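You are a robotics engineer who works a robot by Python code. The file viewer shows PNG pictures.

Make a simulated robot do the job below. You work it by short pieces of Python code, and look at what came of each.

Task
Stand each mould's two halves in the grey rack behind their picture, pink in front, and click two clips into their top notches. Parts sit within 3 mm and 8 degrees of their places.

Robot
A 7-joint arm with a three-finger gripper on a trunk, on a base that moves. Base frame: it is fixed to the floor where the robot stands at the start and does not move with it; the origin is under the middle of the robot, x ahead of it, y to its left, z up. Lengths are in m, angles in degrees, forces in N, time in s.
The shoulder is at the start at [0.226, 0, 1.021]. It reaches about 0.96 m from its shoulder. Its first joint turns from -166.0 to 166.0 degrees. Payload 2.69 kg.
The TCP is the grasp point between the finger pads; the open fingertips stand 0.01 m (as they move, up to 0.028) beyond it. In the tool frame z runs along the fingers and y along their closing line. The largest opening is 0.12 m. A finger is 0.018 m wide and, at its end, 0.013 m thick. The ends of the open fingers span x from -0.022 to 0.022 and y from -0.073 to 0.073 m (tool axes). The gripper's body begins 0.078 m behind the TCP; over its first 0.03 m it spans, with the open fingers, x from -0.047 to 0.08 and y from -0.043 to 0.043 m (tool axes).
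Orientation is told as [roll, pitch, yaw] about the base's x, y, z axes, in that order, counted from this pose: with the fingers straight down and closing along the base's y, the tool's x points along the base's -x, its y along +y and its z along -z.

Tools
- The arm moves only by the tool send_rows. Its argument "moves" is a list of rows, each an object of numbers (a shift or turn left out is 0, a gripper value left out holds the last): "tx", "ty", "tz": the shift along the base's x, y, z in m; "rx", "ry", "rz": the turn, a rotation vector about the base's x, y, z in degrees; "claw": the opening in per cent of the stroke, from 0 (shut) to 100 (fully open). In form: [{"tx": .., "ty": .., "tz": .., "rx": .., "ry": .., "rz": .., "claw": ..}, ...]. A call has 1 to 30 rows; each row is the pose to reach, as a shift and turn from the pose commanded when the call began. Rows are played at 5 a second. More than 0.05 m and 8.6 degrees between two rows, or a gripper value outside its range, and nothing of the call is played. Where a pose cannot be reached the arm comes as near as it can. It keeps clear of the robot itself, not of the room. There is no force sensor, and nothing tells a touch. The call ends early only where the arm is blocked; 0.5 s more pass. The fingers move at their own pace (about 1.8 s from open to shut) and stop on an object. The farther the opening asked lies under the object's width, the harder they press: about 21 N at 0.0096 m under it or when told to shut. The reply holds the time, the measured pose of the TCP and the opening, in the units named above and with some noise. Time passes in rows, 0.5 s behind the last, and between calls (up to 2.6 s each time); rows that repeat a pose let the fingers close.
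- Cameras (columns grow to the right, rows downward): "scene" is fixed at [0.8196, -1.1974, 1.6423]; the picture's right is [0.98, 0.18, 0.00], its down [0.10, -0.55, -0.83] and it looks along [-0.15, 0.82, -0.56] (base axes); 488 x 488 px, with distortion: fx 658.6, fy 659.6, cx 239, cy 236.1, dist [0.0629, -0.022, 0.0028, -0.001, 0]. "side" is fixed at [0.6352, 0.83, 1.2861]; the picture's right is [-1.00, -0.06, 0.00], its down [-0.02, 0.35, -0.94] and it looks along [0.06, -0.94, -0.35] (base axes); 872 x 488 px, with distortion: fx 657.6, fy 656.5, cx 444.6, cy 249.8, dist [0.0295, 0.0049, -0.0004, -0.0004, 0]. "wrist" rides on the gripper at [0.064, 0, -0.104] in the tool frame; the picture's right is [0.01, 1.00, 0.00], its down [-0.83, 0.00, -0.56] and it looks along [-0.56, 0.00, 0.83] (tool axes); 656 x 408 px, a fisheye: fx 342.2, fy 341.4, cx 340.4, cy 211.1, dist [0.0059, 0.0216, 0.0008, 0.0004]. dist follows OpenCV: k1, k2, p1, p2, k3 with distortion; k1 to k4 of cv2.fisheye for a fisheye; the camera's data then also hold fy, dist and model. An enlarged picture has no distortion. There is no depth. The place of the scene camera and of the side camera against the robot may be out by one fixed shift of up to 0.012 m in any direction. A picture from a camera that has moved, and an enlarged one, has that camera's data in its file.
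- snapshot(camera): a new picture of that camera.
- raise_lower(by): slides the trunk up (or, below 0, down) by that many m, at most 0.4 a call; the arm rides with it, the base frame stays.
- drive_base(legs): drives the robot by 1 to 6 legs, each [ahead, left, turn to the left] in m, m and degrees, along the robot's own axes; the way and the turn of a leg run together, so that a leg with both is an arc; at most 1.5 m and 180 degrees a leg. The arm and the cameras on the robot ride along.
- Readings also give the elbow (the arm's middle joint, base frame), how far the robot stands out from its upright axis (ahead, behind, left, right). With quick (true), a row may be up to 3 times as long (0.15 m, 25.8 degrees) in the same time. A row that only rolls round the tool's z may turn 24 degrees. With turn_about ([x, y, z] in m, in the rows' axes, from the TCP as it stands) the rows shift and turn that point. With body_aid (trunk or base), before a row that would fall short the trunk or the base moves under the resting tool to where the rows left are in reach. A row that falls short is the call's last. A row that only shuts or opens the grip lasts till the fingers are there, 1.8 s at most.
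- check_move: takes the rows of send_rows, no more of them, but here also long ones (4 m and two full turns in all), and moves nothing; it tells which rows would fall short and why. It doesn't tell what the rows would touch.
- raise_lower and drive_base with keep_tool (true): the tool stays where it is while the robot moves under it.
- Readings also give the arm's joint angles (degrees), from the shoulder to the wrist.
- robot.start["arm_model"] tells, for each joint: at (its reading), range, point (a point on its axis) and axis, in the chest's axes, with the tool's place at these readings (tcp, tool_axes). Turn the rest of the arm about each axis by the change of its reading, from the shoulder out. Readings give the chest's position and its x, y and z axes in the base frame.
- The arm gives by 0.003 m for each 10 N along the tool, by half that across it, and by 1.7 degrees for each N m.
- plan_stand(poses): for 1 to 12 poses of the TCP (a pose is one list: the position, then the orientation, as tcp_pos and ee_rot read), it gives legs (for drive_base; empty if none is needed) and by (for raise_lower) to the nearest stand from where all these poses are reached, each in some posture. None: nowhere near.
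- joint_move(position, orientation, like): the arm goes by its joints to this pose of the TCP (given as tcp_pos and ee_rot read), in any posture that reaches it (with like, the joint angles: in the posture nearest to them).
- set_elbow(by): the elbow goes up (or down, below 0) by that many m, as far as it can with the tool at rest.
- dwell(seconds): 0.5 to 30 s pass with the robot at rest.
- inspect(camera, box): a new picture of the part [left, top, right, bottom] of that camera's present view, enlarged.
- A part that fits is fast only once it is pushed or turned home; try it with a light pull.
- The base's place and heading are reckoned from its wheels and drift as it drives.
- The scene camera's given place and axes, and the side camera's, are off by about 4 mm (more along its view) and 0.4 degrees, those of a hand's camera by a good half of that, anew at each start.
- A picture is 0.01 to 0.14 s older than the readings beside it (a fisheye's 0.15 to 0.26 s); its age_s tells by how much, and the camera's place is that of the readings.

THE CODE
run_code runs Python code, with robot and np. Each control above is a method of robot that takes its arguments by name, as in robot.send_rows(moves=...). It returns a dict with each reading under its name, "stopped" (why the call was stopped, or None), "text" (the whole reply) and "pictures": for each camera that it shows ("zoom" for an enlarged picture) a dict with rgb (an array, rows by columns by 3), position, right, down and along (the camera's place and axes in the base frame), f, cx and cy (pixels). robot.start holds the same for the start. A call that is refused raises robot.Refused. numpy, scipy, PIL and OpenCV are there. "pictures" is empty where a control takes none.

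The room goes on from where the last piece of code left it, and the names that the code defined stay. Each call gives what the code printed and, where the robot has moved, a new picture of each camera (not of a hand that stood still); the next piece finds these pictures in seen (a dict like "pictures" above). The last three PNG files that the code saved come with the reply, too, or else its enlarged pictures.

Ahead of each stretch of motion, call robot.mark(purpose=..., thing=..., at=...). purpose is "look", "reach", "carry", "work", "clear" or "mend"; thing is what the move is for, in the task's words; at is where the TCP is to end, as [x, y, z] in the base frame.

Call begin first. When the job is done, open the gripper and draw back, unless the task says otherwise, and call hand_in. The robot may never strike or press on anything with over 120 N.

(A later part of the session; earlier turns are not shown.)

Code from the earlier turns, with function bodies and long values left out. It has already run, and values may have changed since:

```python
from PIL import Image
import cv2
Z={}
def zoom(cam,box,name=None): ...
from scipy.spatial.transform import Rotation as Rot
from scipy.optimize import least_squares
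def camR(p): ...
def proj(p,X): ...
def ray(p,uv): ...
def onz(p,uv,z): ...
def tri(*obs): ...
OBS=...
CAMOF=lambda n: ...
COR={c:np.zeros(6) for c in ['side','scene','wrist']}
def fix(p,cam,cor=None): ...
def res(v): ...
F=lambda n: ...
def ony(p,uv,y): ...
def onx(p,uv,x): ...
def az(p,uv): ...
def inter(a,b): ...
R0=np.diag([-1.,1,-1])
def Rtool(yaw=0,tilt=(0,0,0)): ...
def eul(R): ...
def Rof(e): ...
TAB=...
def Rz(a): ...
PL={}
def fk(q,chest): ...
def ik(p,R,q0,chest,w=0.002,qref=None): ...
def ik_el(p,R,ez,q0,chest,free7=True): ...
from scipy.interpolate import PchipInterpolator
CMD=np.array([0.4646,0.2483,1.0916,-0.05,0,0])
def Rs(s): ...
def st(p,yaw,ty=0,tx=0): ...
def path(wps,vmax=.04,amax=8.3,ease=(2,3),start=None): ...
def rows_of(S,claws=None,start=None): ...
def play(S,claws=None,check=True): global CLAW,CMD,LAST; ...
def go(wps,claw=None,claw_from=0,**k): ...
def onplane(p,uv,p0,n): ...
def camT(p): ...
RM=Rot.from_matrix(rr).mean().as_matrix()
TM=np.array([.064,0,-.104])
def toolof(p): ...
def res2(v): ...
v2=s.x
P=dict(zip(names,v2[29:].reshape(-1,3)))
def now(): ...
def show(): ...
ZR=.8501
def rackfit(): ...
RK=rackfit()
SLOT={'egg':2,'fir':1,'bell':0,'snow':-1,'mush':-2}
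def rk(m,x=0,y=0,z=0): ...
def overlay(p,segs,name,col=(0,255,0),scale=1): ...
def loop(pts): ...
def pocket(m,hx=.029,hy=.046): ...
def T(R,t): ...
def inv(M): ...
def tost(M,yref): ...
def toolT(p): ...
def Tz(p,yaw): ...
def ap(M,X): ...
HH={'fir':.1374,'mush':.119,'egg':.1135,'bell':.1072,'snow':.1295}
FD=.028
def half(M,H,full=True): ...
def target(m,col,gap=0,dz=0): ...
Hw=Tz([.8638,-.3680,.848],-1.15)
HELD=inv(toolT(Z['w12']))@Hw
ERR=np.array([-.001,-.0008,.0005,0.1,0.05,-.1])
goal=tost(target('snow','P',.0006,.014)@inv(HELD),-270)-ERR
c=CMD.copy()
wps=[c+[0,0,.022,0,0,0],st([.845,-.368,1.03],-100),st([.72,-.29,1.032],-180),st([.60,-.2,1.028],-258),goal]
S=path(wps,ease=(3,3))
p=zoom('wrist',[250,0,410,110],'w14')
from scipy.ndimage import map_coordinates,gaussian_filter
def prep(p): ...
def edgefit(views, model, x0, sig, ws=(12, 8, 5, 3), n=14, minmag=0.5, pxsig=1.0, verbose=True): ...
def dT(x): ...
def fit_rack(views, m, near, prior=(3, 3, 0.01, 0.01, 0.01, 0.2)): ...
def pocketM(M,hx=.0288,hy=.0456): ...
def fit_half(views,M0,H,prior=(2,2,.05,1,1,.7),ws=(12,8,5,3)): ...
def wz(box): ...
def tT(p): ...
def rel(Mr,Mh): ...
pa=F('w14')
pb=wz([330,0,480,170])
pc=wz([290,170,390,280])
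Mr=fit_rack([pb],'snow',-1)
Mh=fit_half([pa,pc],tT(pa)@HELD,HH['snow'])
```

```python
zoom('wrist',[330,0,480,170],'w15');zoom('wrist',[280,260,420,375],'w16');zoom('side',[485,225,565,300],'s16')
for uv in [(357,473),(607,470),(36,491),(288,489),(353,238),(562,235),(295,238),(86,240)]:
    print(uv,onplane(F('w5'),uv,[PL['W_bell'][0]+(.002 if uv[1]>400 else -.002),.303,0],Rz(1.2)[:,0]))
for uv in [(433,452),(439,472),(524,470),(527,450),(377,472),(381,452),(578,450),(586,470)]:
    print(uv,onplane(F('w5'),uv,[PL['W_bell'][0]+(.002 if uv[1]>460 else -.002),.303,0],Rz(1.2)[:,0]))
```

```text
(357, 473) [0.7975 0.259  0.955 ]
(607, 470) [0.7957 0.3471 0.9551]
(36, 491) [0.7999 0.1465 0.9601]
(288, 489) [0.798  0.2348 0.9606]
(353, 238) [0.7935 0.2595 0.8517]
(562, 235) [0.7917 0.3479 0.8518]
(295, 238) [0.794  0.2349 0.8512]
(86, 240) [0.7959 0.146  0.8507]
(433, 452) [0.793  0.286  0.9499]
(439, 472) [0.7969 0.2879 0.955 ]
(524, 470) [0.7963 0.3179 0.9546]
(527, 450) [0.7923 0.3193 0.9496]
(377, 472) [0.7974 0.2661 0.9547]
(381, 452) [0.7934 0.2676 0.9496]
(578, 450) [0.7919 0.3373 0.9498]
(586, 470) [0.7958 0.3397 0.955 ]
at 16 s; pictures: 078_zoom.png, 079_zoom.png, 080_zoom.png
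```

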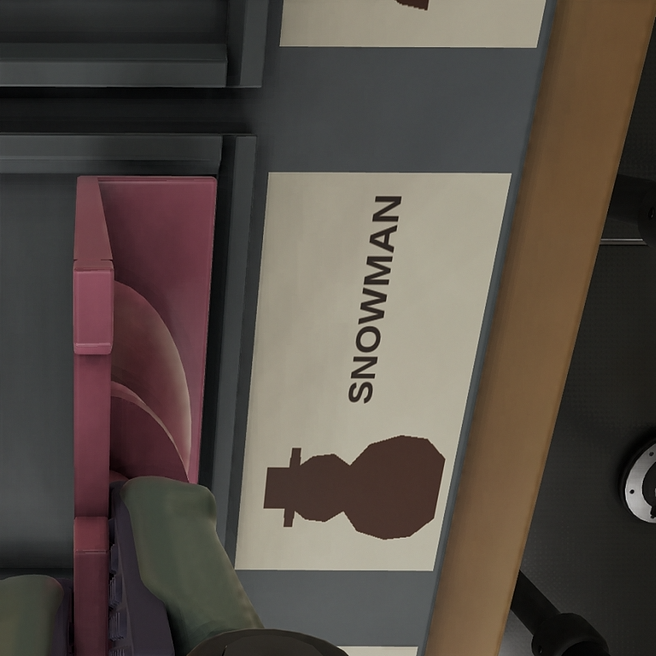

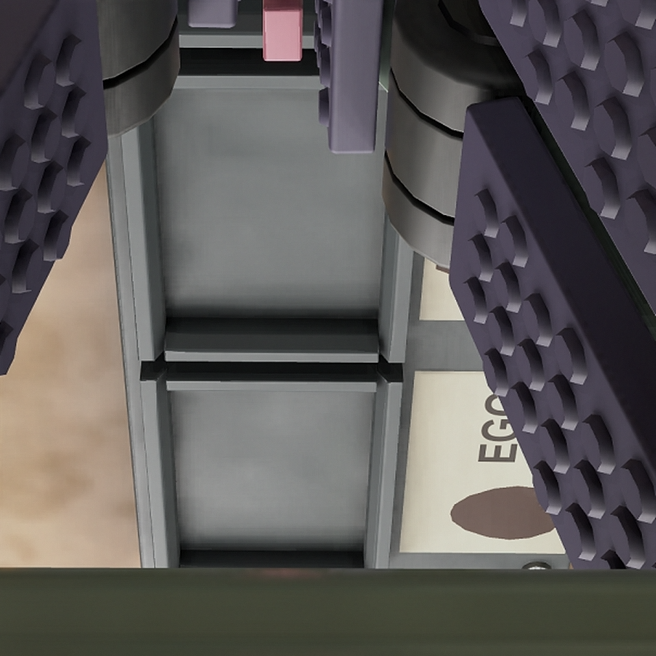

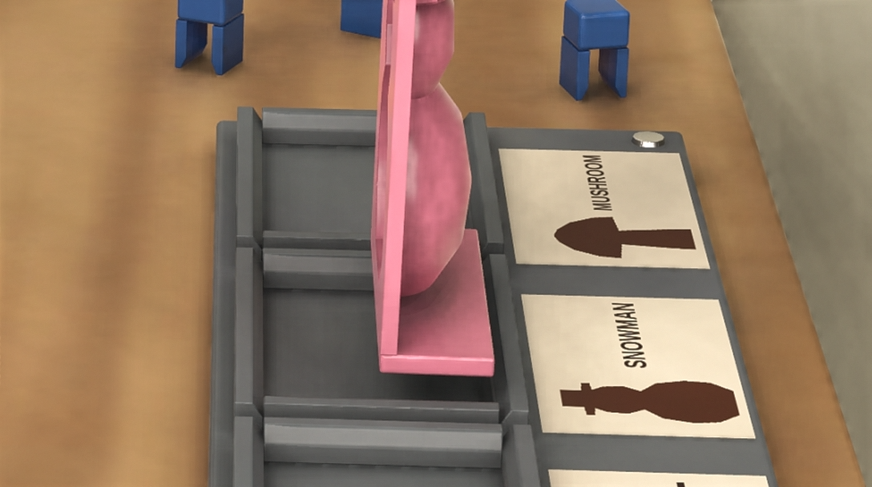

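```python
OBS['sn_i-'].append(('w15',(269,172)));OBS['sn_o-'].append(('w15',(512,173)))
OBS['mu_i+'].append(('w15',(280,46)));OBS['mu_o+'].append(('w15',(537,47)))
OBS['sn_i+']=[('w15',(235,569)),('w7',(424,142)),('s16',(541,432))];OBS['sn_o+']=[('w15',(434,571)),('w7',(314,69)),('s16',(755,439))]
OBS['egg_i-'].append(('w16',(415,371)));OBS['egg_i+'].append(('w16',(400,552)))
names=list(OBS)
X0=np.array([tri(*[(F(n),uv) for n,uv in OBS[k]])[0] for k in names])
cards=[i for i,k in enumerate(names) if k[:2] in('eg','mu','sn')];clips=[i for i,k in enumerate(names) if k[0]=='k']
t12,R12=toolof(Z['w12'])
def res3(v):
    # the gripped half: 88 mm wide, its top at the height of 'ps-'
    w=fix(Z['w12'],'wrist',v[12:18]);w2=fix(Z['w13'],'wrist',v[12:18]);zt=v[29:].reshape(-1,3)[names.index('ps-'),2]
    return np.r_[res2(v),(np.linalg.norm(onz(w,(279,319),zt)-onz(w2,(329,537),zt))-.088)/.0003]
s=least_squares(res3,np.r_[v2[:29],X0.ravel()],x_scale=1e-3,loss='soft_l1');v2=s.x;print(s.cost,len(s.fun),s.fun[-1])
sd=np.sqrt(np.diag(np.linalg.inv(s.jac.T@s.jac)))
for i,c in enumerate(['side','scene','wrist']):
    COR[c]=v2[6*i:6*i+6].copy();print(c,COR[c][:3]*1000,np.degrees(COR[c][3:]),sd[6*i:6*i+3]*1000,np.degrees(sd[6*i+3:6*i+6]))
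print(v2[18:29],sd[18:29])
P=dict(zip(names,v2[29:].reshape(-1,3)));ZR=v2[21]-.0002
RK=rackfit()
for k,o in TAB.items():
    def r_(v): return np.concatenate([proj(F(n),v[:3]+Rz(v[3])@[0,.0404*sg,0])[0]-uv for n,sg,uv in o])
    s_=least_squares(r_,[.83,0,.98,0],x_scale=[.01,.01,.01,1]);PL[k]=s_.x;print(k,s_.x)
print(P['ps-'],P['sn_i+']-P['sn_i-'],P['sn_o+']-P['sn_i+'])
for uv in [(380,372),(493,376),(380,356),(493,360)]: print(ony(F('s16'),uv,rk('snow')[1]+.044))
```

```text
41.303661672065616 268 0.11398295093713781
side [2.7929 1.6593 5.1358] [-0.0135  0.0833 -0.0588] [0.9278 2.2804 1.2616] [0.0362 0.0478 0.0621]
scene [-4.1597  2.6967 -1.0661] [ 0.6405 -0.3761  0.1028] [1.3907 2.2738 1.9833] [0.0581 0.0581 0.0749]
wrist [-0.9147  1.7587  0.8035] [ 0.1802 -0.0684  0.057 ] [0.264  1.3225 1.9285] [0.0738 0.0446 0.0514]
[-0.0029 -0.0028 -0.0022  0.8527  0.8699  0.0004 -0.0014  0.0006  0.0162  0.0259  0.0468] [0.0022 0.0029 0.0032 0.0024 0.0024 0.0003 0.0006 0.0007 0.0002 0.0024 0.0008]
[ 0.576  -0.0764 -0.8512  0.1118] 0.0003472103189093301
P_fir [ 0.8738  0.0781  0.9876 -1.1303]
P_mush [ 0.8716 -0.0338  0.9693 -1.0713]
P_egg [ 0.8691 -0.144   0.9639 -1.1027]
P_bell [ 0.8668 -0.2566  0.9576 -1.2822]
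P_snow [ 0.8653 -0.3721  0.9802 -1.2807]
W_fir [ 0.8031 -0.1455  0.9874  0.8383]
W_snow [ 0.8016 -0.0372  0.9805  1.1283]
W_mush [0.7993 0.0761 0.9689 0.962 ]
W_egg [0.7969 0.1891 0.9637 1.1176]
W_bell [0.7946 0.3025 0.9575 1.0908]
[ 0.864  -0.409   0.9802] [ 0.0015  0.0898 -0.    ] [-0.052   0.0008  0.    ]
[ 0.5752 -0.1442  0.8669]
[ 0.5475 -0.1442  0.8666]
[ 0.5753 -0.1442  0.8712]
[ 0.5477 -0.1442  0.8709]
at 16 s; pictures: none, as the robot has not moved
```

```python
HH={'fir':.1375,'mush':.1192,'egg':.114,'bell':.1075,'snow':.1303};FD=.0278;HW=.044;ZH=.850
def half(M,H):
    top=[(-HW,0),(-HW,H),(-.0368,H),(-.035,H-.0053),(-.0167,H-.0053),(-.015,H),(.015,H),(.0167,H-.0053),(.035,H-.0053),(.0368,H),(HW,H),(HW,0)]
    s=loop([ap(M,[0,y,z]) for y,z in top])+loop([ap(M,[.004,y,max(z,.004)]) for y,z in top])
    return s+loop([ap(M,[x,y,.004]) for x,y in[(0,-HW),(FD,-HW),(FD,HW),(0,HW)]])
def fit_half(views,M0,H,prior=(2,2,.05,.6,1,.7),ws=(12,8,5,3),foot=True):
    cam=ap(inv(M0),views[0]['position']);sg=np.sign(cam[1]);piv=T(np.eye(3),[.002,0,H-.008])
    def model(x,vi):
        M=M0@piv@dT(x)@inv(piv);e=HW*sg;h=H-.0053
        s=[([0,e,H*.5],[0,e,H]),([0,e,H],[0,.037*sg,H]),([.004,e,H],[.004,.037*sg,H]),([.004,e,H*.3],[.004,e,H*.9]),([0,e,0],[0,e,H*.5]),
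           ([0,e,h-.0005],[.004,e,h-.0005]),([0,.034*sg,h],[0,.018*sg,h]),([0,-.037*sg,H],[0,-e,H]),([.004,-.037*sg,H],[.004,-e,H]),([0,-e,H-.0003],[.004,-e,H-.0003])]
        if foot: s+=[([0,e,0],[.014,e,0]),([.014,e,0],[FD,e,0]),([FD,e,.004],[FD,e*.6,.004])]
        return [(ap(M,a),ap(M,b)) for a,b in s]
    x=edgefit(views,model,np.zeros(6),prior,ws=ws,n=10);print('  half',np.round(x,2));return M0@piv@dT(x)@inv(piv)
def pocketM(M,hx=.0288,hy=.045):
    sq=lambda a,b,z:loop([ap(M,[a,b,z]),ap(M,[-a,b,z]),ap(M,[-a,-b,z]),ap(M,[a,-b,z])])
    return sq(hx,hy,0.005)+sq(hx+.007,hy+.007,.008)+loop([ap(M,[a,b,0]) for a,b in[(-.0402,.045),(-.092,.045),(-.092,-.045),(-.0402,-.045)]])
HELD[2,3]=.1386
pa=F('w14');pb=F('w15');pc=wz([290,170,390,280])
Mr=fit_rack([pb],'snow',-1)
Mh=fit_half([pa,pc],tT(pa)@HELD,HH['snow'])
print(rel(Mr,Mh))
overlay(pa,pocketM(Mr)+half(Mh,HH['snow']),'a.png')
HELD=inv(tT(pa))@Mh
def correct(Mdes,p):
    # command that brings the held thing to Mdes, given the tool pose seen in picture p
    want=tost(Mdes@inv(HELD),CMD[3]);have=tost(tT(p),CMD[3]);return CMD+(want-have)
goal=correct(Mr@Tz([-.0004,0,0],180),pa);print(goal-CMD)
```

```text
fit n 213 inl 213 med 0.26
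  rack [ 0.1  -0.04  0.   -0.    0.   -0.01]
  fit n 125 inl 119 med 0.26
  half [-0.42 -0.08 -0.01  0.64  0.62  0.08]
[   0.67   -1.04   15.01    0.74    0.55 -179.98]
[ 0.0003 -0.0007 -0.0149 -0.0141  0.5416  0.7446]
at 16 s; pictures: a.png
```

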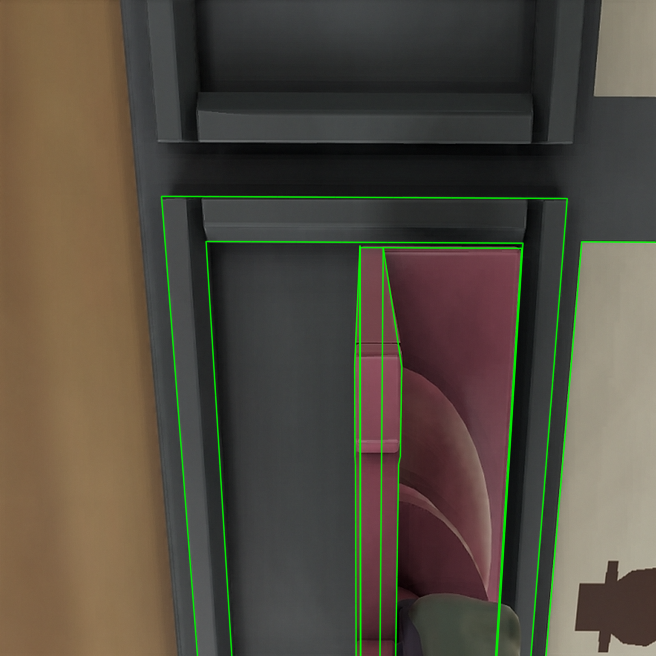

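```python
goal=correct(Mr@Tz([-.0003,0,0],180)@dT([0,0,0,.4,0,0]),pa)
c=CMD.copy();d=goal-c
S=np.array([c+d*[.8,.8,.25,.8,.8,.8],c+d*[1,1,.55,1,1,1],c+d*[1,1,.82,1,1,1],goal+[0,0,-.0006,0,0,0]])
r=play(S);show()
def look_half(m,near,name='a.png',M0=None,**k):
    pa=wz([270,0,410,110]);pb=wz([330,0,480,170] if near<0 else [190,0,340,170]);pc=wz([290,170,390,280])
    Mr=fit_rack([pb],m,near)
    Mh=fit_half([pa,pc],tT(pa)@HELD if M0 is None else M0,HH[m],**k)
    print('half in pocket frame',rel(Mr,Mh))
    overlay(pa,pocketM(Mr)+half(Mh,HH[m]),name)
    return pa,Mr,Mh
pa,Mr,Mh=look_half('snow',-1)
p=zoom('side',[485,225,565,300]);Image.fromarray(p['rgb']).save('b.png')
```

```text
cmd [   0.5728   -0.1838    0.9887 -270.7901    0.1689    0.3608] n 4 | tcp [0.5736, -0.1857, 0.9909] [0.2, -0.2, 89.3] gap 0.0041 q [106.4, 109.6, -58.2, 133.8, -53.4, 97.4, 126.3] elbow [0.2718, -0.3655, 1.162] trunk [-0.598, 0.015] t 17.0
tool [ 0.5746 -0.1838  0.9915] [ 0.2539 -0.2141 89.165 ] err mm [1.7341 0.0229 2.8781]
  fit n 212 inl 207 med 0.27
  rack [ 2.61  0.57 -0.   -0.   -0.   -0.1 ]
  fit n 128 inl 121 med 0.27
  half [ 0.   -0.03 -0.01  0.    0.01 -0.06]
half in pocket frame [  0.01   0.36   0.47   0.35   0.04 180.  ]
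at 17 s; pictures: scene, wrist, side, a.png, b.png
```

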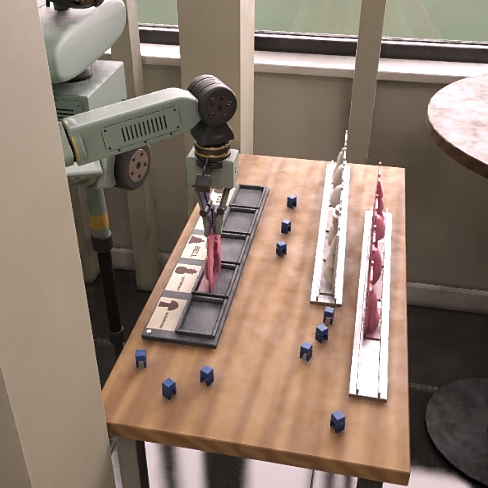

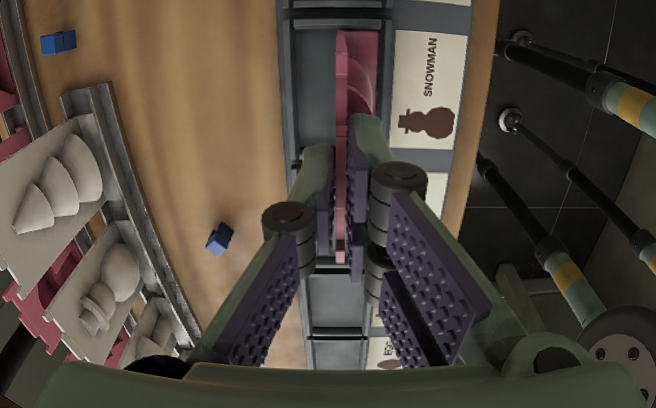

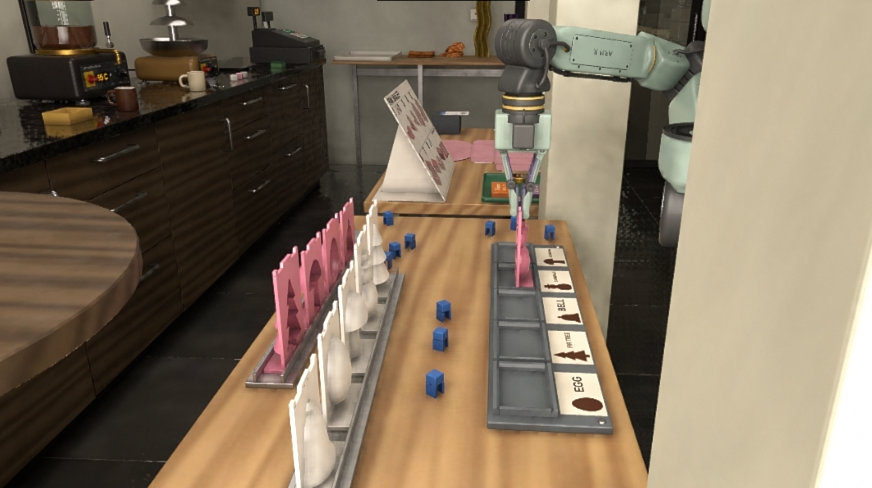

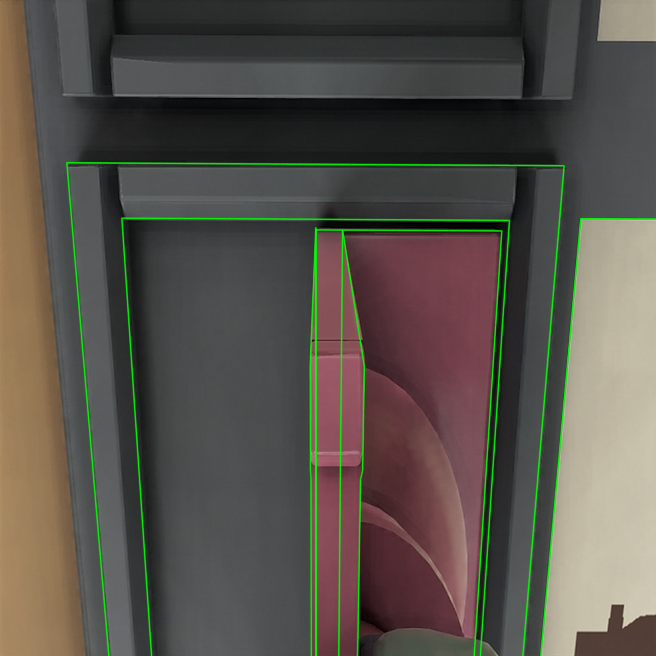

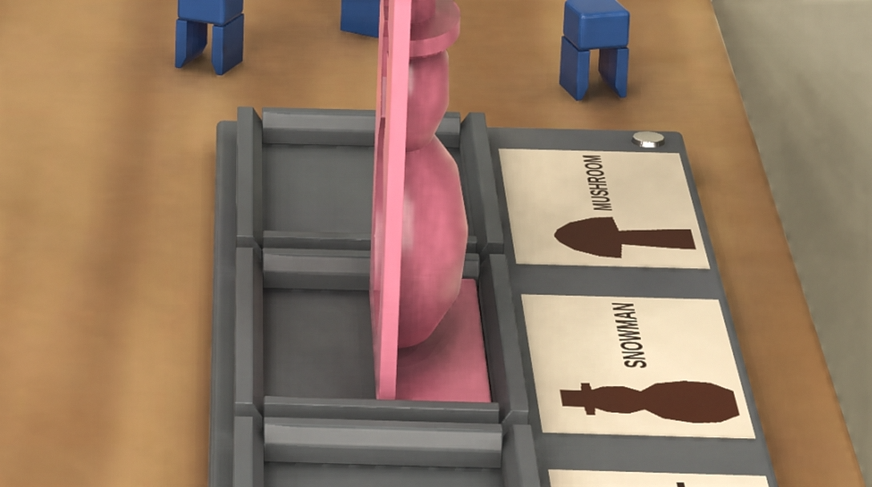

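```python
ERR=np.array([-.001,-.0006,.0009,0,0,0])
HYAW={'P':-1.12,'W':1.05}
def pickpose(k,yaw0,depth=.015):
    p=PL[k];return st([p[0],p[1],p[2]-depth+.0262],yaw0+HYAW[k[0]])-ERR
def homeT(k):
    p=PL[k];M=Tz([p[0],p[1],ZH],HYAW[k[0]]+(180 if k[0]=='W' else 0));return M@Tz([-.002,0,0],0)
def wz(box):
    p=fix(robot.inspect(camera='wrist',box=box)['pictures']['zoom'],'wrist')
    p['raw_t']=tT(p)[:3,3].copy()
    p['position']=p['position']+.75*((CMD+ERR)[:3]-p['raw_t']);return p
robot.mark(purpose='clear',thing='pink snowman half',at=[float(x) for x in CMD[:3]+[0,0,.03]])
r=play([CMD],[20])
g=pickpose('W_snow',-270);c=CMD.copy();print(g)
robot.mark(purpose='reach',thing='white snowman half',at=[float(x) for x in g[:3]])
r=go([st([c[0],c[1],c[2]+.024],c[3]),st([.62,-.15,1.04],-270),st([.765,-.06,1.04],-269),g+[0,0,.024,0,0,0],g],ease=(1,3))
def look_pick(k,name='a.png'):
    pa=wz([270,0,410,110]);pc=wz([290,170,390,280])
    Mh=fit_half([pa,pc],homeT(k),HH[k[2:]],prior=(3,3,.05,.3,.3,.5),ws=(20,12,8,5,3))
    c=ap(Mh,[.002,0,HH[k[2:]]]);print('tab centre in tool mm',ap(inv(tT(pa)),c)*1000,'rel tool',rel(tT(pa)@T(R0,[0,0,0]),Mh)[3:],'raw-cmd',(pa['raw_t']-CMD[:3])*1000)
    overlay(pa,half(Mh,HH[k[2:]]),name);return pa,Mh
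pa,Mh=look_pick('W_snow')
```

```text
cmd [   0.5728   -0.1838    0.9887 -270.7901    0.1689    0.3608] n 1 | tcp [0.5743, -0.1846, 0.9897] [0.2, -0.1, 89.3] gap 0.0241 q [106.4, 109.6, -58.2, 134.0, -53.6, 97.3, 126.4] elbow [0.2718, -0.3655, 1.162] trunk [-0.598, 0.015] t 17.8
[   0.8026   -0.0366    0.9908 -268.95      0.        0.    ]
cmd [   0.8026   -0.0366    0.9908 -268.95      0.        0.    ] n 11 | tcp [0.8023, -0.0362, 0.991] [0.0, -0.1, 91.1] gap 0.0241 q [55.4, 113.4, -77.6, 101.4, -64.4, 96.5, 139.1] elbow [0.5507, -0.2889, 1.1701] trunk [-0.598, 0.015] t 20.3
  fit n 98 inl 79 med 0.61
  half [-0.65 -2.39 -0.   -0.24  0.42 -0.1 ]
tab centre in tool mm [-2.1019 -0.478  11.241 ] rel tool [-0.16  0.4  89.9 ] raw-cmd [-0.5763  0.3418  0.4452]
at 20 s; pictures: scene, wrist, side, a.png
```

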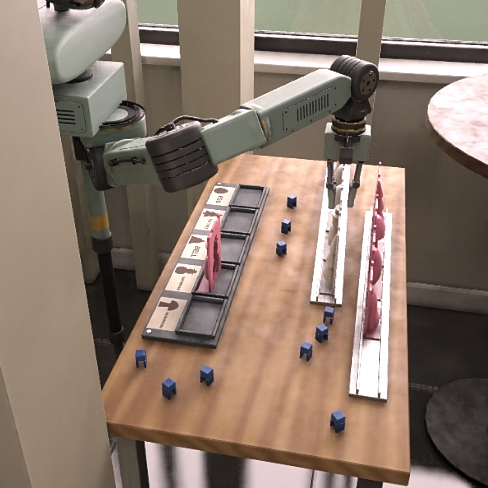

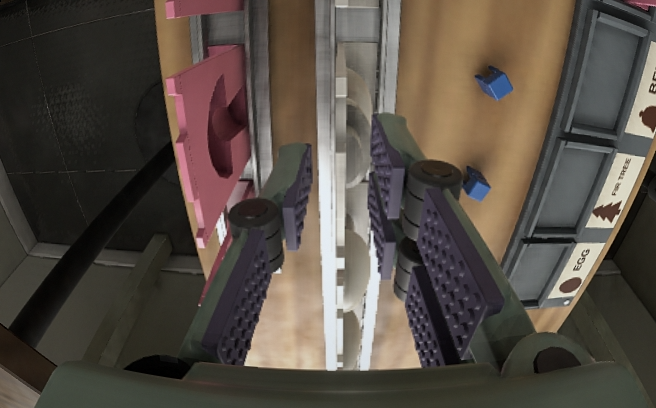

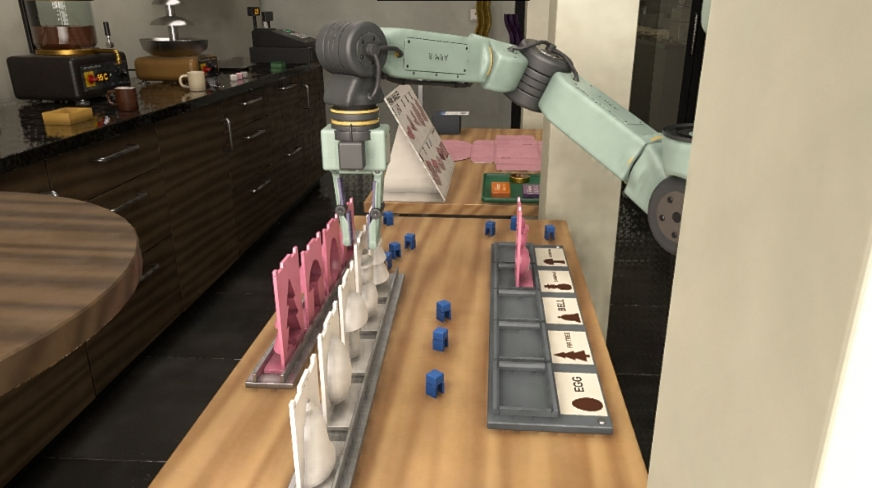

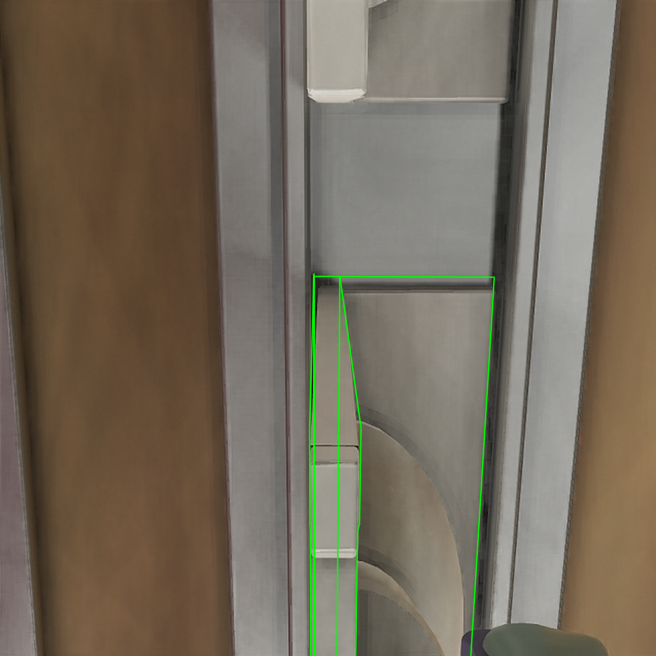

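```python
def wtarget(Mr,m,dx=0,dz=0,al=None):
    al=np.degrees(np.arcsin(.015/(HH[m]-.010))) if al is None else al
    return Mr@Tz([.0279+dx,0,dz],0)@dT([0,0,0,0,al,0])@Tz([-FD,0,0],0)
def grip_half(k,Mh,pa):
    global HELD,ZP
    r=play([CMD],[0]);ZP=CMD[2]
    Hd=inv(tT(pa))@Mh
    # the pads centre the plate and square it to the hand
    sg=np.sign(Hd[1,0]);R=np.array([[0,sg,0],[sg,0,0],[0,0,-1.]])
    c=ap(Hd,[.002,0,HH[k[2:]]]);HELD=T(R,[c[0],-.002*sg,CMD[2]+ERR[2]-ZH]);print('held',HELD[:3,3]*1000,sg)
    return r
robot.mark(purpose='carry',thing='white snowman half',at=[0.593,-0.188,0.994])
grip_half('W_snow',Mh,pa)
Mr0=Tz(rk('snow'),RK[2])
goal=tost(wtarget(Mr0,'snow',.003,.013)@inv(HELD),-90)-ERR;print(goal)
c=CMD.copy()
wps=[c+[0,0,.022,0,0,0],st([.78,-.037,1.028],-261),st([.705,-.08,1.03],-200),st([.66,-.16,1.028],-130,2),st([.622,goal[1],1.02],-96,goal[4]*.9),goal]
S=path(wps,ease=(3,3));print(len(S))
def clearance(S,H,skip=()):
    # least distance between the held half's outline and the other halves (plan view, only where heights overlap)
    from matplotlib.path import Path as MP
    res=[]
    box=np.array([[x,y,z] for x in(0,FD) for y in np.linspace(-HW,HW,9) for z in(0,)]+[[x,y,0] for x in np.linspace(0,FD,4) for y in(-HW,HW)]+[[0,y,H] for y in np.linspace(-HW,HW,9)])
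    D=np.vstack([np.linspace(a,b,4,endpoint=False) for a,b in zip(np.vstack([CMD,S[:-1]]),S)]+[S[-1:]])
    for k,M in WHERE.items():
        if k in skip: continue
        best=9
        for s in D:
            X=ap(inv(M)@T(Rs(s),(s+ERR)[:3])@HELD,box)
            d=np.linalg.norm(np.maximum(0,np.maximum([0,-HW,0]-X,X-[FD,HW,HH[k[2:]]])),axis=1).min();best=min(best,d)
        res.append((round(best*1000,1),k))
    return sorted(res)[:3]
WHERE={k:homeT(k) for k in PL};WHERE['P_snow']=target('snow','P')
try:
    print(clearance(S,HH['snow'],['W_snow']))
except Exception as e: print(e)
print(S[-6:])
```

```text
cmd [   0.8026   -0.0366    0.9908 -268.95      0.        0.    ] n 1 | tcp [0.8023, -0.0363, 0.991] [0.0, -0.1, 91.1] gap 0.0039 q [55.4, 113.4, -77.6, 101.4, -64.4, 96.5, 139.1] elbow [0.5517, -0.2906, 1.1696] trunk [-0.598, 0.015] t 21.5
held [ -2.1019  -2.     141.6507] 1.0
[  0.5983  -0.1858   1.0083 -90.8512   7.162    0.1064]
26
No module named 'matplotlib'
[[   0.6486   -0.1726    1.0266 -116.1555    3.3728    0.    ]
 [   0.641    -0.1795    1.0249 -108.1422    4.5479    0.    ]
 [   0.6304   -0.1848    1.0223 -100.1444    5.825     0.    ]
 [   0.6178   -0.1858    1.0184  -94.6315    6.6334    0.0089]
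 [   0.604    -0.1858    1.0113  -91.7821    7.0297    0.077 ]
 [   0.5983   -0.1858    1.0083  -90.8512    7.162     0.1064]]
at 22 s; pictures: scene, wrist, side
```

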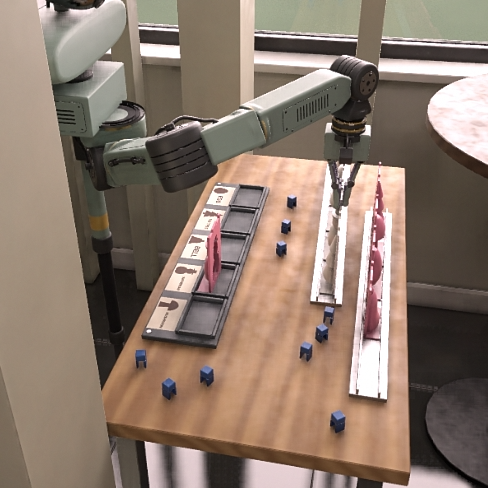

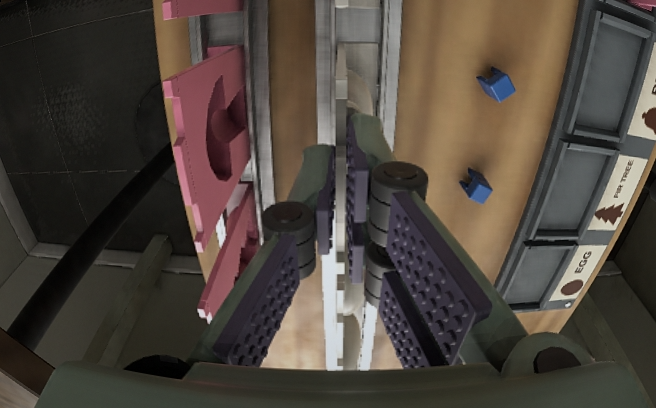

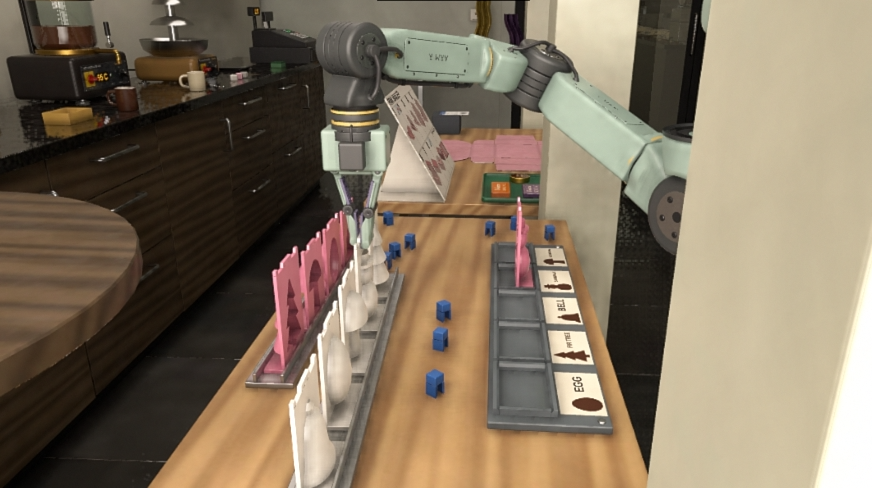

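```python
def clearance(S,H,skip=()):
    res=[]
    box=np.array([[x,y,0] for x in(0,FD) for y in np.linspace(-HW,HW,9)]+[[x,y,0] for x in np.linspace(0,FD,4) for y in(-HW,HW)]+[[0,y,H] for y in np.linspace(-HW,HW,9)])
    D=np.vstack([np.linspace(a,b,4,endpoint=False) for a,b in zip(np.vstack([CMD,S[:-1]]),S)]+[S[-1:]])
    Ms=[T(Rs(s),(s+ERR)[:3])@HELD for s in D]
    for k,M in WHERE.items():
        if k in skip: continue
        best=9
        for Mh_ in Ms:
            X=ap(inv(M)@Mh_,box)
            best=min(best,np.linalg.norm(np.maximum(0,np.maximum([0,-HW,0]-X,X-[FD,HW,HH[k[2:]]])),axis=1).min())
        res.append((round(float(best)*1000,1),k))
    X=np.vstack([ap(M,box[:26]) for M in Ms])
    for k,c in CL.items():
        res.append((round(float(np.linalg.norm(np.maximum(0,np.abs(X-[c[0],c[1],.857])-[.012,.012,.013]),axis=1).min())*1000,1),k))
    return sorted(res)[:4]
CL={k:P[k].copy() for k in P if k[0]=='k'};CL['k4']=np.array([.803,-.243,.87])
goal=tost(wtarget(Mr0,'snow',.004,.013)@inv(HELD),-90)-ERR
wps[-1]=goal;S=path(wps,ease=(3,3))
cl=clearance(S,HH['snow'],['W_snow']);print(cl)
assert cl[0][0]>3.5 and cl[1][0]>10
r=play(S)
pa,Mr,Mh=look_half('snow',1)
p=zoom('side',[480,190,570,300]);Image.fromarray(p['rgb']).save('b.png')
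```

```text
[(4.3, 'P_snow'), (18.9, 'k3'), (20.4, 'W_fir'), (23.1, 'W_mush')]
cmd [  0.5993  -0.1859   1.0083 -90.8512   7.162    0.1064] n 26 | tcp [0.599, -0.1871, 1.0077] [-7.3, 0.0, -90.8] gap 0.0039 q [96.2, 110.2, -61.5, 124.8, -52.3, 105.6, -51.5] elbow [0.3309, -0.3752, 1.1614] trunk [-0.598, 0.015] t 27.1
  fit n 185 inl 185 med 0.26
  rack [-2.85  0.56 -0.    0.   -0.    0.2 ]
  fit n 87 inl 84 med 0.25
  half [-0.45 -0.78 -0.    0.45  0.05 -0.16]
half in pocket frame [ 6.15  0.06 16.61  0.58  7.39 -0.21]
at 27 s; pictures: scene, wrist, side, a.png, b.png
```

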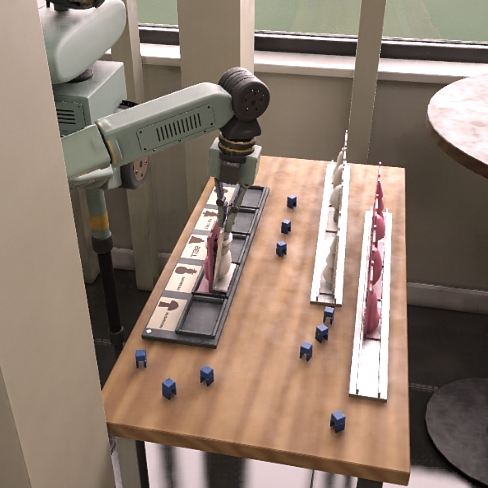

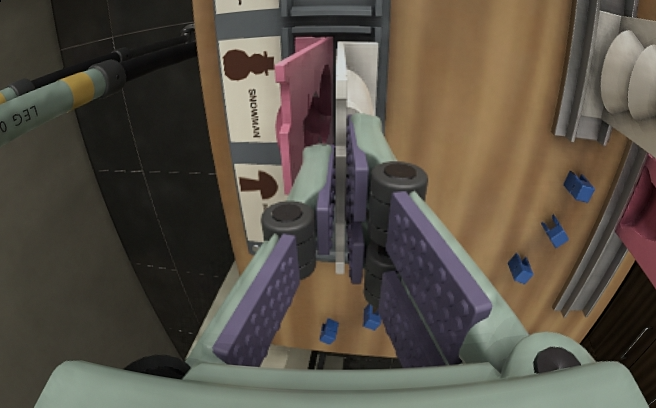

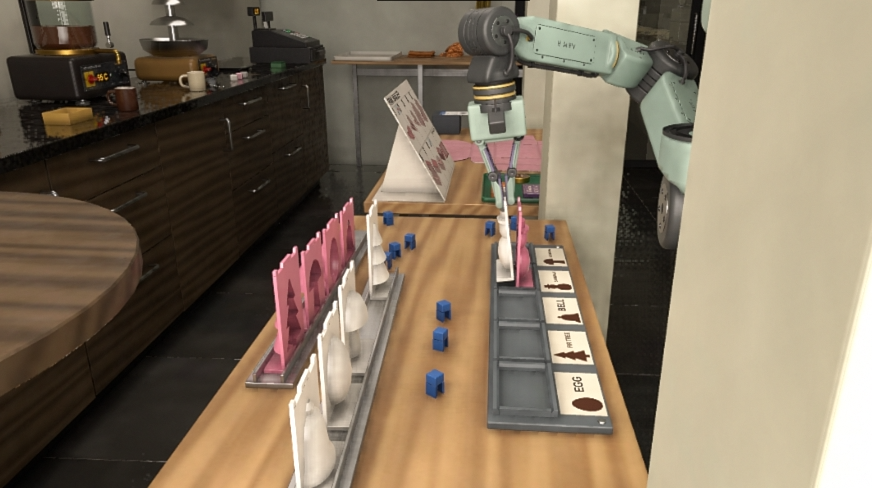

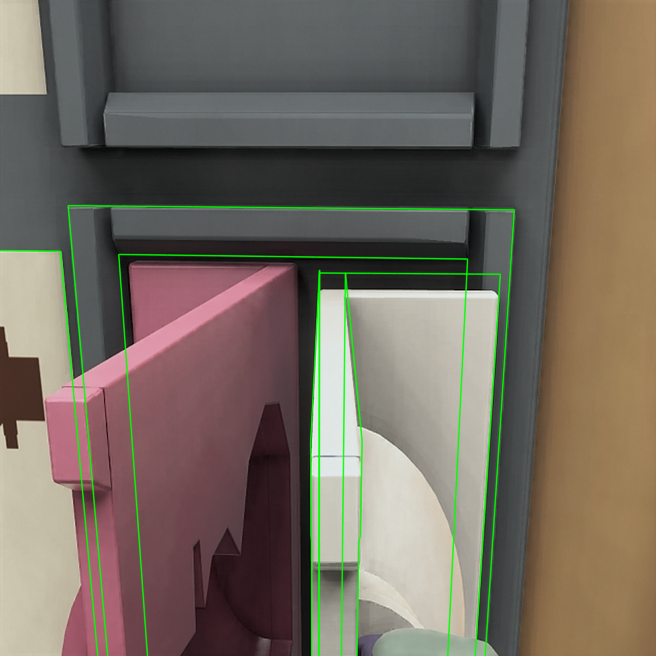

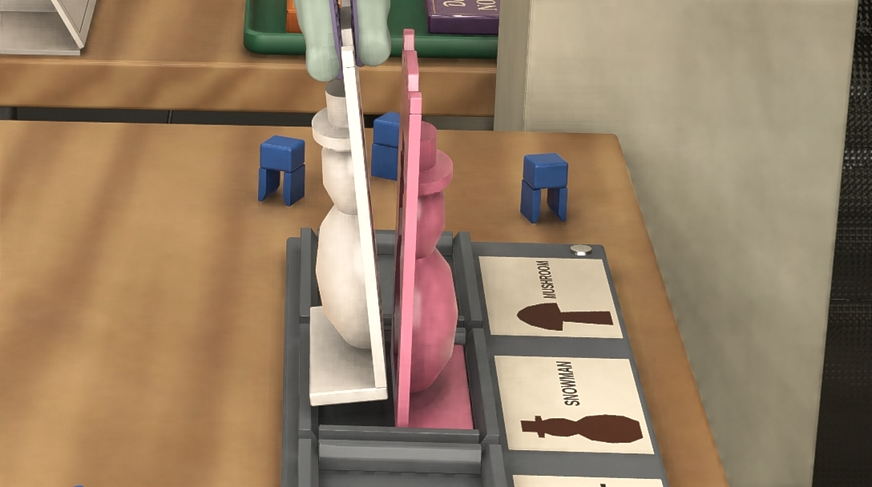

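```python
def foot_edge(p,M,sg,col):
    # shift (m, along the half's y) of the foot's near edge from the model
    im=prep(p);ys=np.arange(-.007,.007,.00005);pr=0
    for x in np.linspace(.009,.025,9):
        uv=proj(p,ap(M,[[x,sg*(HW+y),0.001] for y in ys]));pr=pr+np.stack([map_coordinates(im[...,c],[uv[:,1],uv[:,0]],order=1,mode='nearest') for c in range(3)],1)/9
    f=pr[:,0]-pr[:,1] if col=='P' else pr.mean(1)
    g=f[:-8]-f[8:];k=np.argmax(g);return sg*ys[4:-4][k],g[k]
def fit_half2(views,M0,m,col,**k):
    H=HH[m];sg=np.sign(ap(inv(M0),views[0]['position'])[1])
    dy,g=foot_edge(views[0],M0,sg,col);print('  foot edge',round(dy*1000,2),round(g,1))
    piv=T(np.eye(3),[.002,0,H-.008]);M1=M0@piv@dT([0,0,0,np.degrees(dy/(H-.008)),0,0])@inv(piv)
    M=fit_half(views,M1,H,**k)
    dy,g=foot_edge(views[0],M,sg,col)
    if abs(dy)>.0003:
        print('  foot again',dy*1000);M=M@piv@dT([0,0,0,np.degrees(dy/(H-.008)),0,0])@inv(piv)
    return M
def look_half(m,near,col,name='a.png',M0=None,other=None,**k):
    pa=wz([270,0,410,110]);pb=wz([330,0,480,170] if near<0 else [190,0,340,170]);pc=wz([290,170,390,290])
    Mr=fit_rack([pb],m,near)
    Mh=fit_half2([pa,pc],tT(pa)@HELD if M0 is None else M0,m,col,**k)
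    print('half in pocket frame',rel(Mr,Mh),'raw-cmd',(pa['raw_t']-CMD[:3])*1000)
    sg=pocketM(Mr)+half(Mh,HH[m])
    if col=='W':
        Mp=fit_pink(pa,Mr,m,near);sg+=half(Mp,HH[m])
        overlay(pa,sg,name);return pa,Mr,Mh,Mp
    overlay(pa,sg,name)
    return pa,Mr,Mh
def fit_pink(pa,Mr,m,near):
    M0=Mr@Tz([0,0,0],180);H=HH[m];sg=-near
    def model(x,vi):
        M=M0@dT(x);e=HW*sg
        s=[([.008,e,0.002],[FD,e,0.002]),([FD,e,.004],[FD,e*.75,.004]),([0,e,0],[0,e*.3,0]),([.004,e,H*.2],[.004,e,H*.6]),([.004,e,H*.6],[.004,e,H]),([.004,e,H],[.004,.037*sg,H])]
        return [(ap(M,a),ap(M,b)) for a,b in s]
    x=edgefit([pa],model,np.zeros(6),(1.5,1.5,.01,.3,.3,.3),n=10);M=M0@dT(x);print('pink in pocket frame',rel(Mr,M));return M
pa,Mr,Mh,Mp=look_half('snow',1,'W')
```

```text
fit n 185 inl 185 med 0.26
  rack [-2.85  0.56 -0.    0.   -0.    0.2 ]
  foot edge -2.4 56.8
  fit n 104 inl 92 med 0.37
  half [-0.47 -0.29  0.    0.08  0.07 -0.17]
half in pocket frame [ 6.09 -2.65 16.64 -0.92  7.41 -0.22] raw-cmd [-1.1215 -0.0179  0.9678]
  fit n 59 inl 56 med 0.27
pink in pocket frame [   0.44   -0.6    -0.     -0.17   -0.21 -179.86]
at 27 s; pictures: a.png
```

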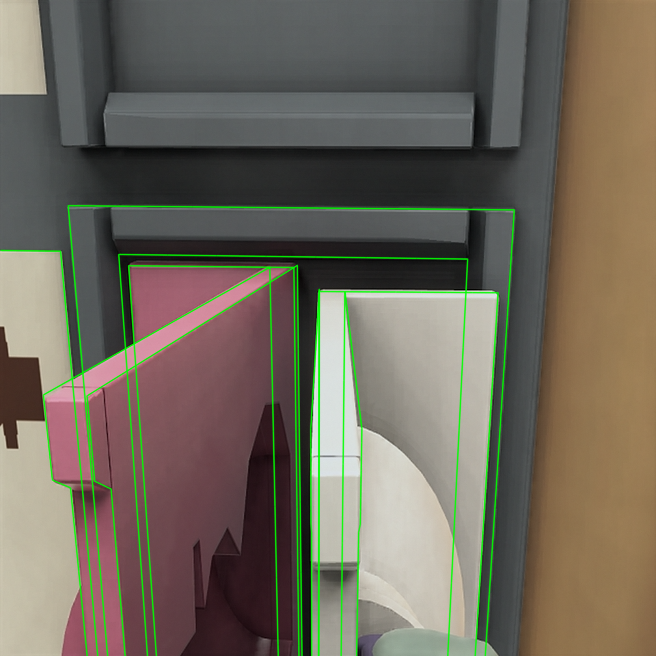

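```python
HELD=inv(tT(pa))@Mh
goal=correct(wtarget(Mr,'snow',.0002,0)@dT([0,-.2,0,-.2,0,0]),pa)
c=CMD.copy();d=goal-c;print(d)
def lower(goal,press=.0004,fr=((.55,.1),(.92,.3),(1,.58),(1,.85))):
    c=CMD.copy();d=goal-c
    return play(np.array([c+d*[a,a,b,a,a,a] for a,b in fr]+[goal+[0,0,-press,0,0,0]]))
r=lower(goal)
pa,Mr,Mh,Mp=look_half('snow',1,'W')
p=zoom('side',[480,190,570,300]);Image.fromarray(p['rgb']).save('b.png')
```

```text
[-0.0062  0.0008 -0.013   0.1735 -0.2551  0.6945]
cmd [  0.5932  -0.185    0.9949 -90.6778   6.9069   0.8009] n 5 | tcp [0.5936, -0.1843, 0.9956] [-6.7, 0.5, -90.8] gap 0.0039 q [97.4, 108.6, -61.6, 127.2, -53.0, 104.4, -50.9] elbow [0.324, -0.3747, 1.154] trunk [-0.598, 0.015] t 28.4
  fit n 168 inl 157 med 0.53
  rack [-0.22 -1.18 -0.   -0.   -0.    0.11]
  foot edge -0.35 34.5
  fit n 106 inl 88 med 0.48
  half [-0.02 -0.76  0.    0.32 -0.03  0.02]
half in pocket frame [-1.47  0.15  3.33 -0.35  6.88 -0.05] raw-cmd [-1.219  -1.0954  2.3498]
  fit n 50 inl 49 med 0.23
pink in pocket frame [ -1.15   0.03   0.    -0.13   0.05 179.92]
at 28 s; pictures: scene, wrist, side, a.png, b.png
```

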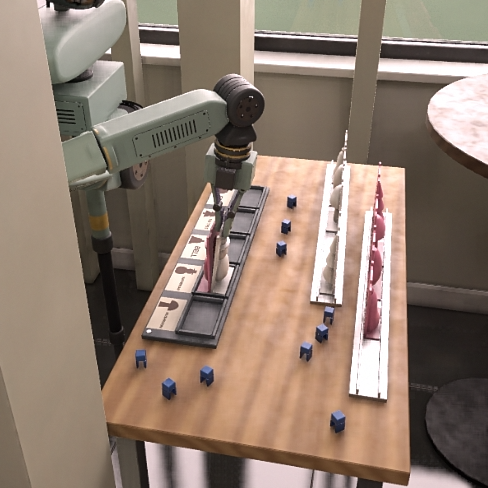

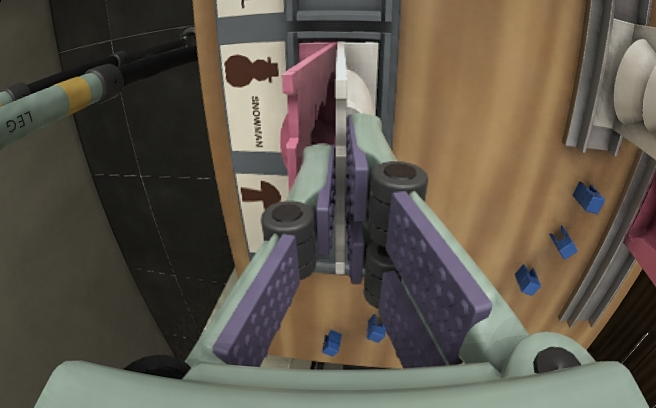

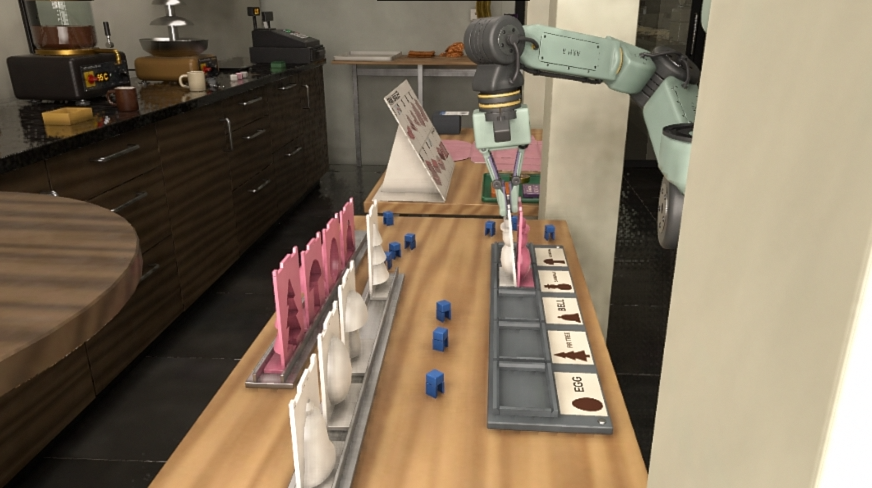

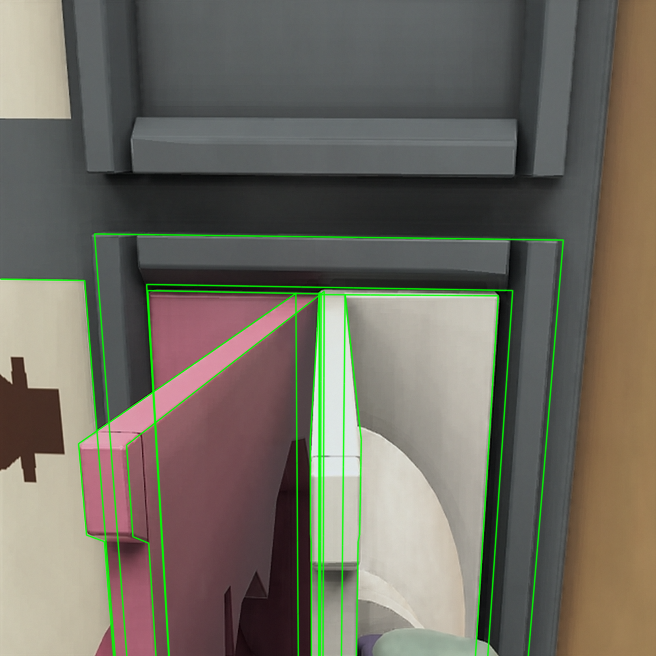

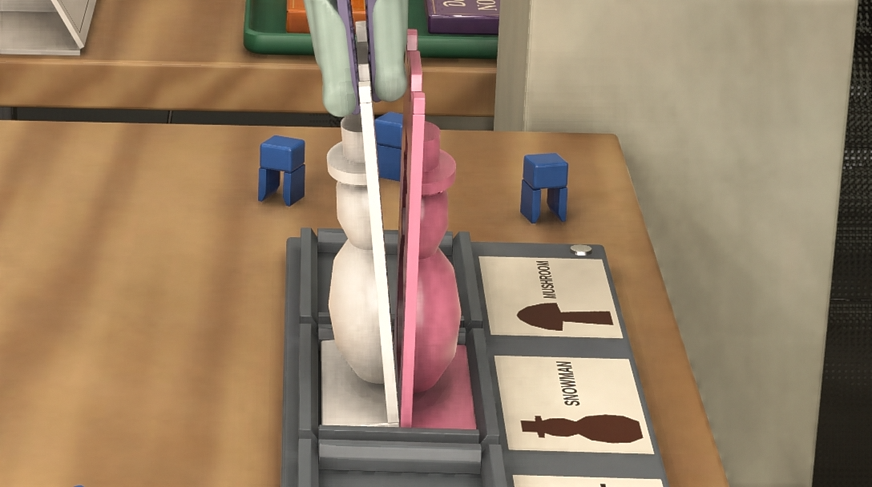

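```python
def path(wps,vmax=.04,amax=8.3,ease=(2,3),start=None,tail=True):
    W=np.array([CMD if start is None else start]+[np.array(w,float) for w in wps])
    cost=lambda D:np.maximum(np.linalg.norm(D[:,:3],axis=1)/vmax,np.linalg.norm(D[:,3:],axis=1)/amax)
    u=np.r_[0,np.cumsum(np.maximum(cost(np.diff(W,axis=0)),1e-3)**.7)]
    D=PchipInterpolator(u,W)(np.linspace(0,u[-1],600))
    c=np.r_[0,np.cumsum(cost(np.diff(D,axis=0)))];L=c[-1]
    for n in range(2,200):
        i=np.arange(n)
        sp=np.minimum(1,np.minimum((i+1)/(ease[0]+1),((n-i-.6)/(ease[1]+.4))**2 if tail else ((n-i)/(ease[1]+1))**1.3))
        if sp.sum()>=L:break
    cs=np.cumsum(sp)/sp.sum()*L
    out=np.array([np.interp(cs,c,D[:,j]) for j in range(6)]).T;out[-1]=W[-1]
    return out
def release_white(m,wps,claw=20):
    c=CMD.copy();up=-Rs(c)[:,2];o=np.zeros(3)
    a=c+np.r_[.0015,0,0,o]
    S0=np.array([a,a+np.r_[up*.002,o],a+np.r_[0.0005,0,.008,o],a+np.r_[0,0,.016,o]])
    S1=path(wps,start=S0[-1],ease=(2,3))
    S=np.vstack([S0,S1]);cl=[7]*6+[claw]*(len(S)-6)
    return play(S,cl)
g=pickpose('P_mush',-90);c=CMD.copy()
robot.mark(purpose='clear',thing='white snowman half',at=[float(x) for x in c[:3]+[0,0,.04]])
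def release_white(m,k,wps,claw=20):
    c=CMD.copy();up=-Rs(c)[:,2];o=np.zeros(3)
    a=c+np.r_[.0015,0,0,o]
    S0=np.array([a,a+np.r_[up*.002,o],a+np.r_[0.0005,0,.008,o],a+np.r_[0,0,.016,o],a+np.r_[0.001,0,.028,o]])
    play(S0,[7]*5)
    robot.mark(purpose='reach',thing=k,at=[float(x) for x in wps[-1][:3]])
    return go(wps,claw=claw,ease=(1,3))
r=release_white('snow','pink mushroom half',[st([.64,-.165,1.045],-91,4),st([.83,-.055,1.04],-91),g+[0,0,.026,0,0,0],g])
WHERE['W_snow']=target('snow','W')
def look_pick(k,name='a.png'):
    pa=wz([270,0,410,110]);pc=wz([290,170,390,290])
    Mh=fit_half([pa,pc],homeT(k),HH[k[2:]],prior=(3,3,.05,.3,.3,.5),ws=(20,12,8,5,3))
    c=ap(Mh,[.002,0,HH[k[2:]]]);print('tab centre in tool mm',ap(inv(tT(pa)),c)*1000,'rel tool',rel(tT(pa)@T(R0,[0,0,0]),Mh)[3:],'raw-cmd',(pa['raw_t']-CMD[:3])*1000,eul(tT(pa)[:3,:3]))
    if name: overlay(pa,half(Mh,HH[k[2:]]),name)
    return pa,Mh
pa,Mh=look_pick('P_mush')
p=zoom('side',[480,190,570,300]);Image.fromarray(p['rgb']).save('b.png')
```

```text
cmd [  0.5957  -0.185    1.0229 -90.6778   6.9069   0.8009] n 5 | tcp [0.5964, -0.1848, 1.0223] [-6.7, 0.5, -90.7] gap 0.0078 q [96.7, 110.3, -59.1, 124.0, -50.6, 106.8, -51.3] elbow [0.3254, -0.3733, 1.1608] trunk [-0.598, 0.015] t 29.7
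cmd [  0.8726  -0.0332   0.9796 -91.12     0.       0.    ] n 12 | tcp [0.8745, -0.0326, 0.9815] [0.1, 0.1, -90.8] gap 0.024 q [45.7, 112.0, -84.0, 86.2, -68.3, 96.9, -46.0] elbow [0.594, -0.2538, 1.1634] trunk [-0.598, 0.015] t 32.3
  fit n 100 inl 85 med 0.57
  half [-1.84  0.35  0.    0.2  -0.24 -0.29]
tab centre in tool mm [ 0.4263 -2.4227 11.3984] rel tool [ 0.14 -0.27 89.53] raw-cmd [ 1.1969 -1.0899  1.3316] [ -0.0253   0.0614 -90.9439]
at 32 s; pictures: scene, wrist, side, a.png, b.png
```

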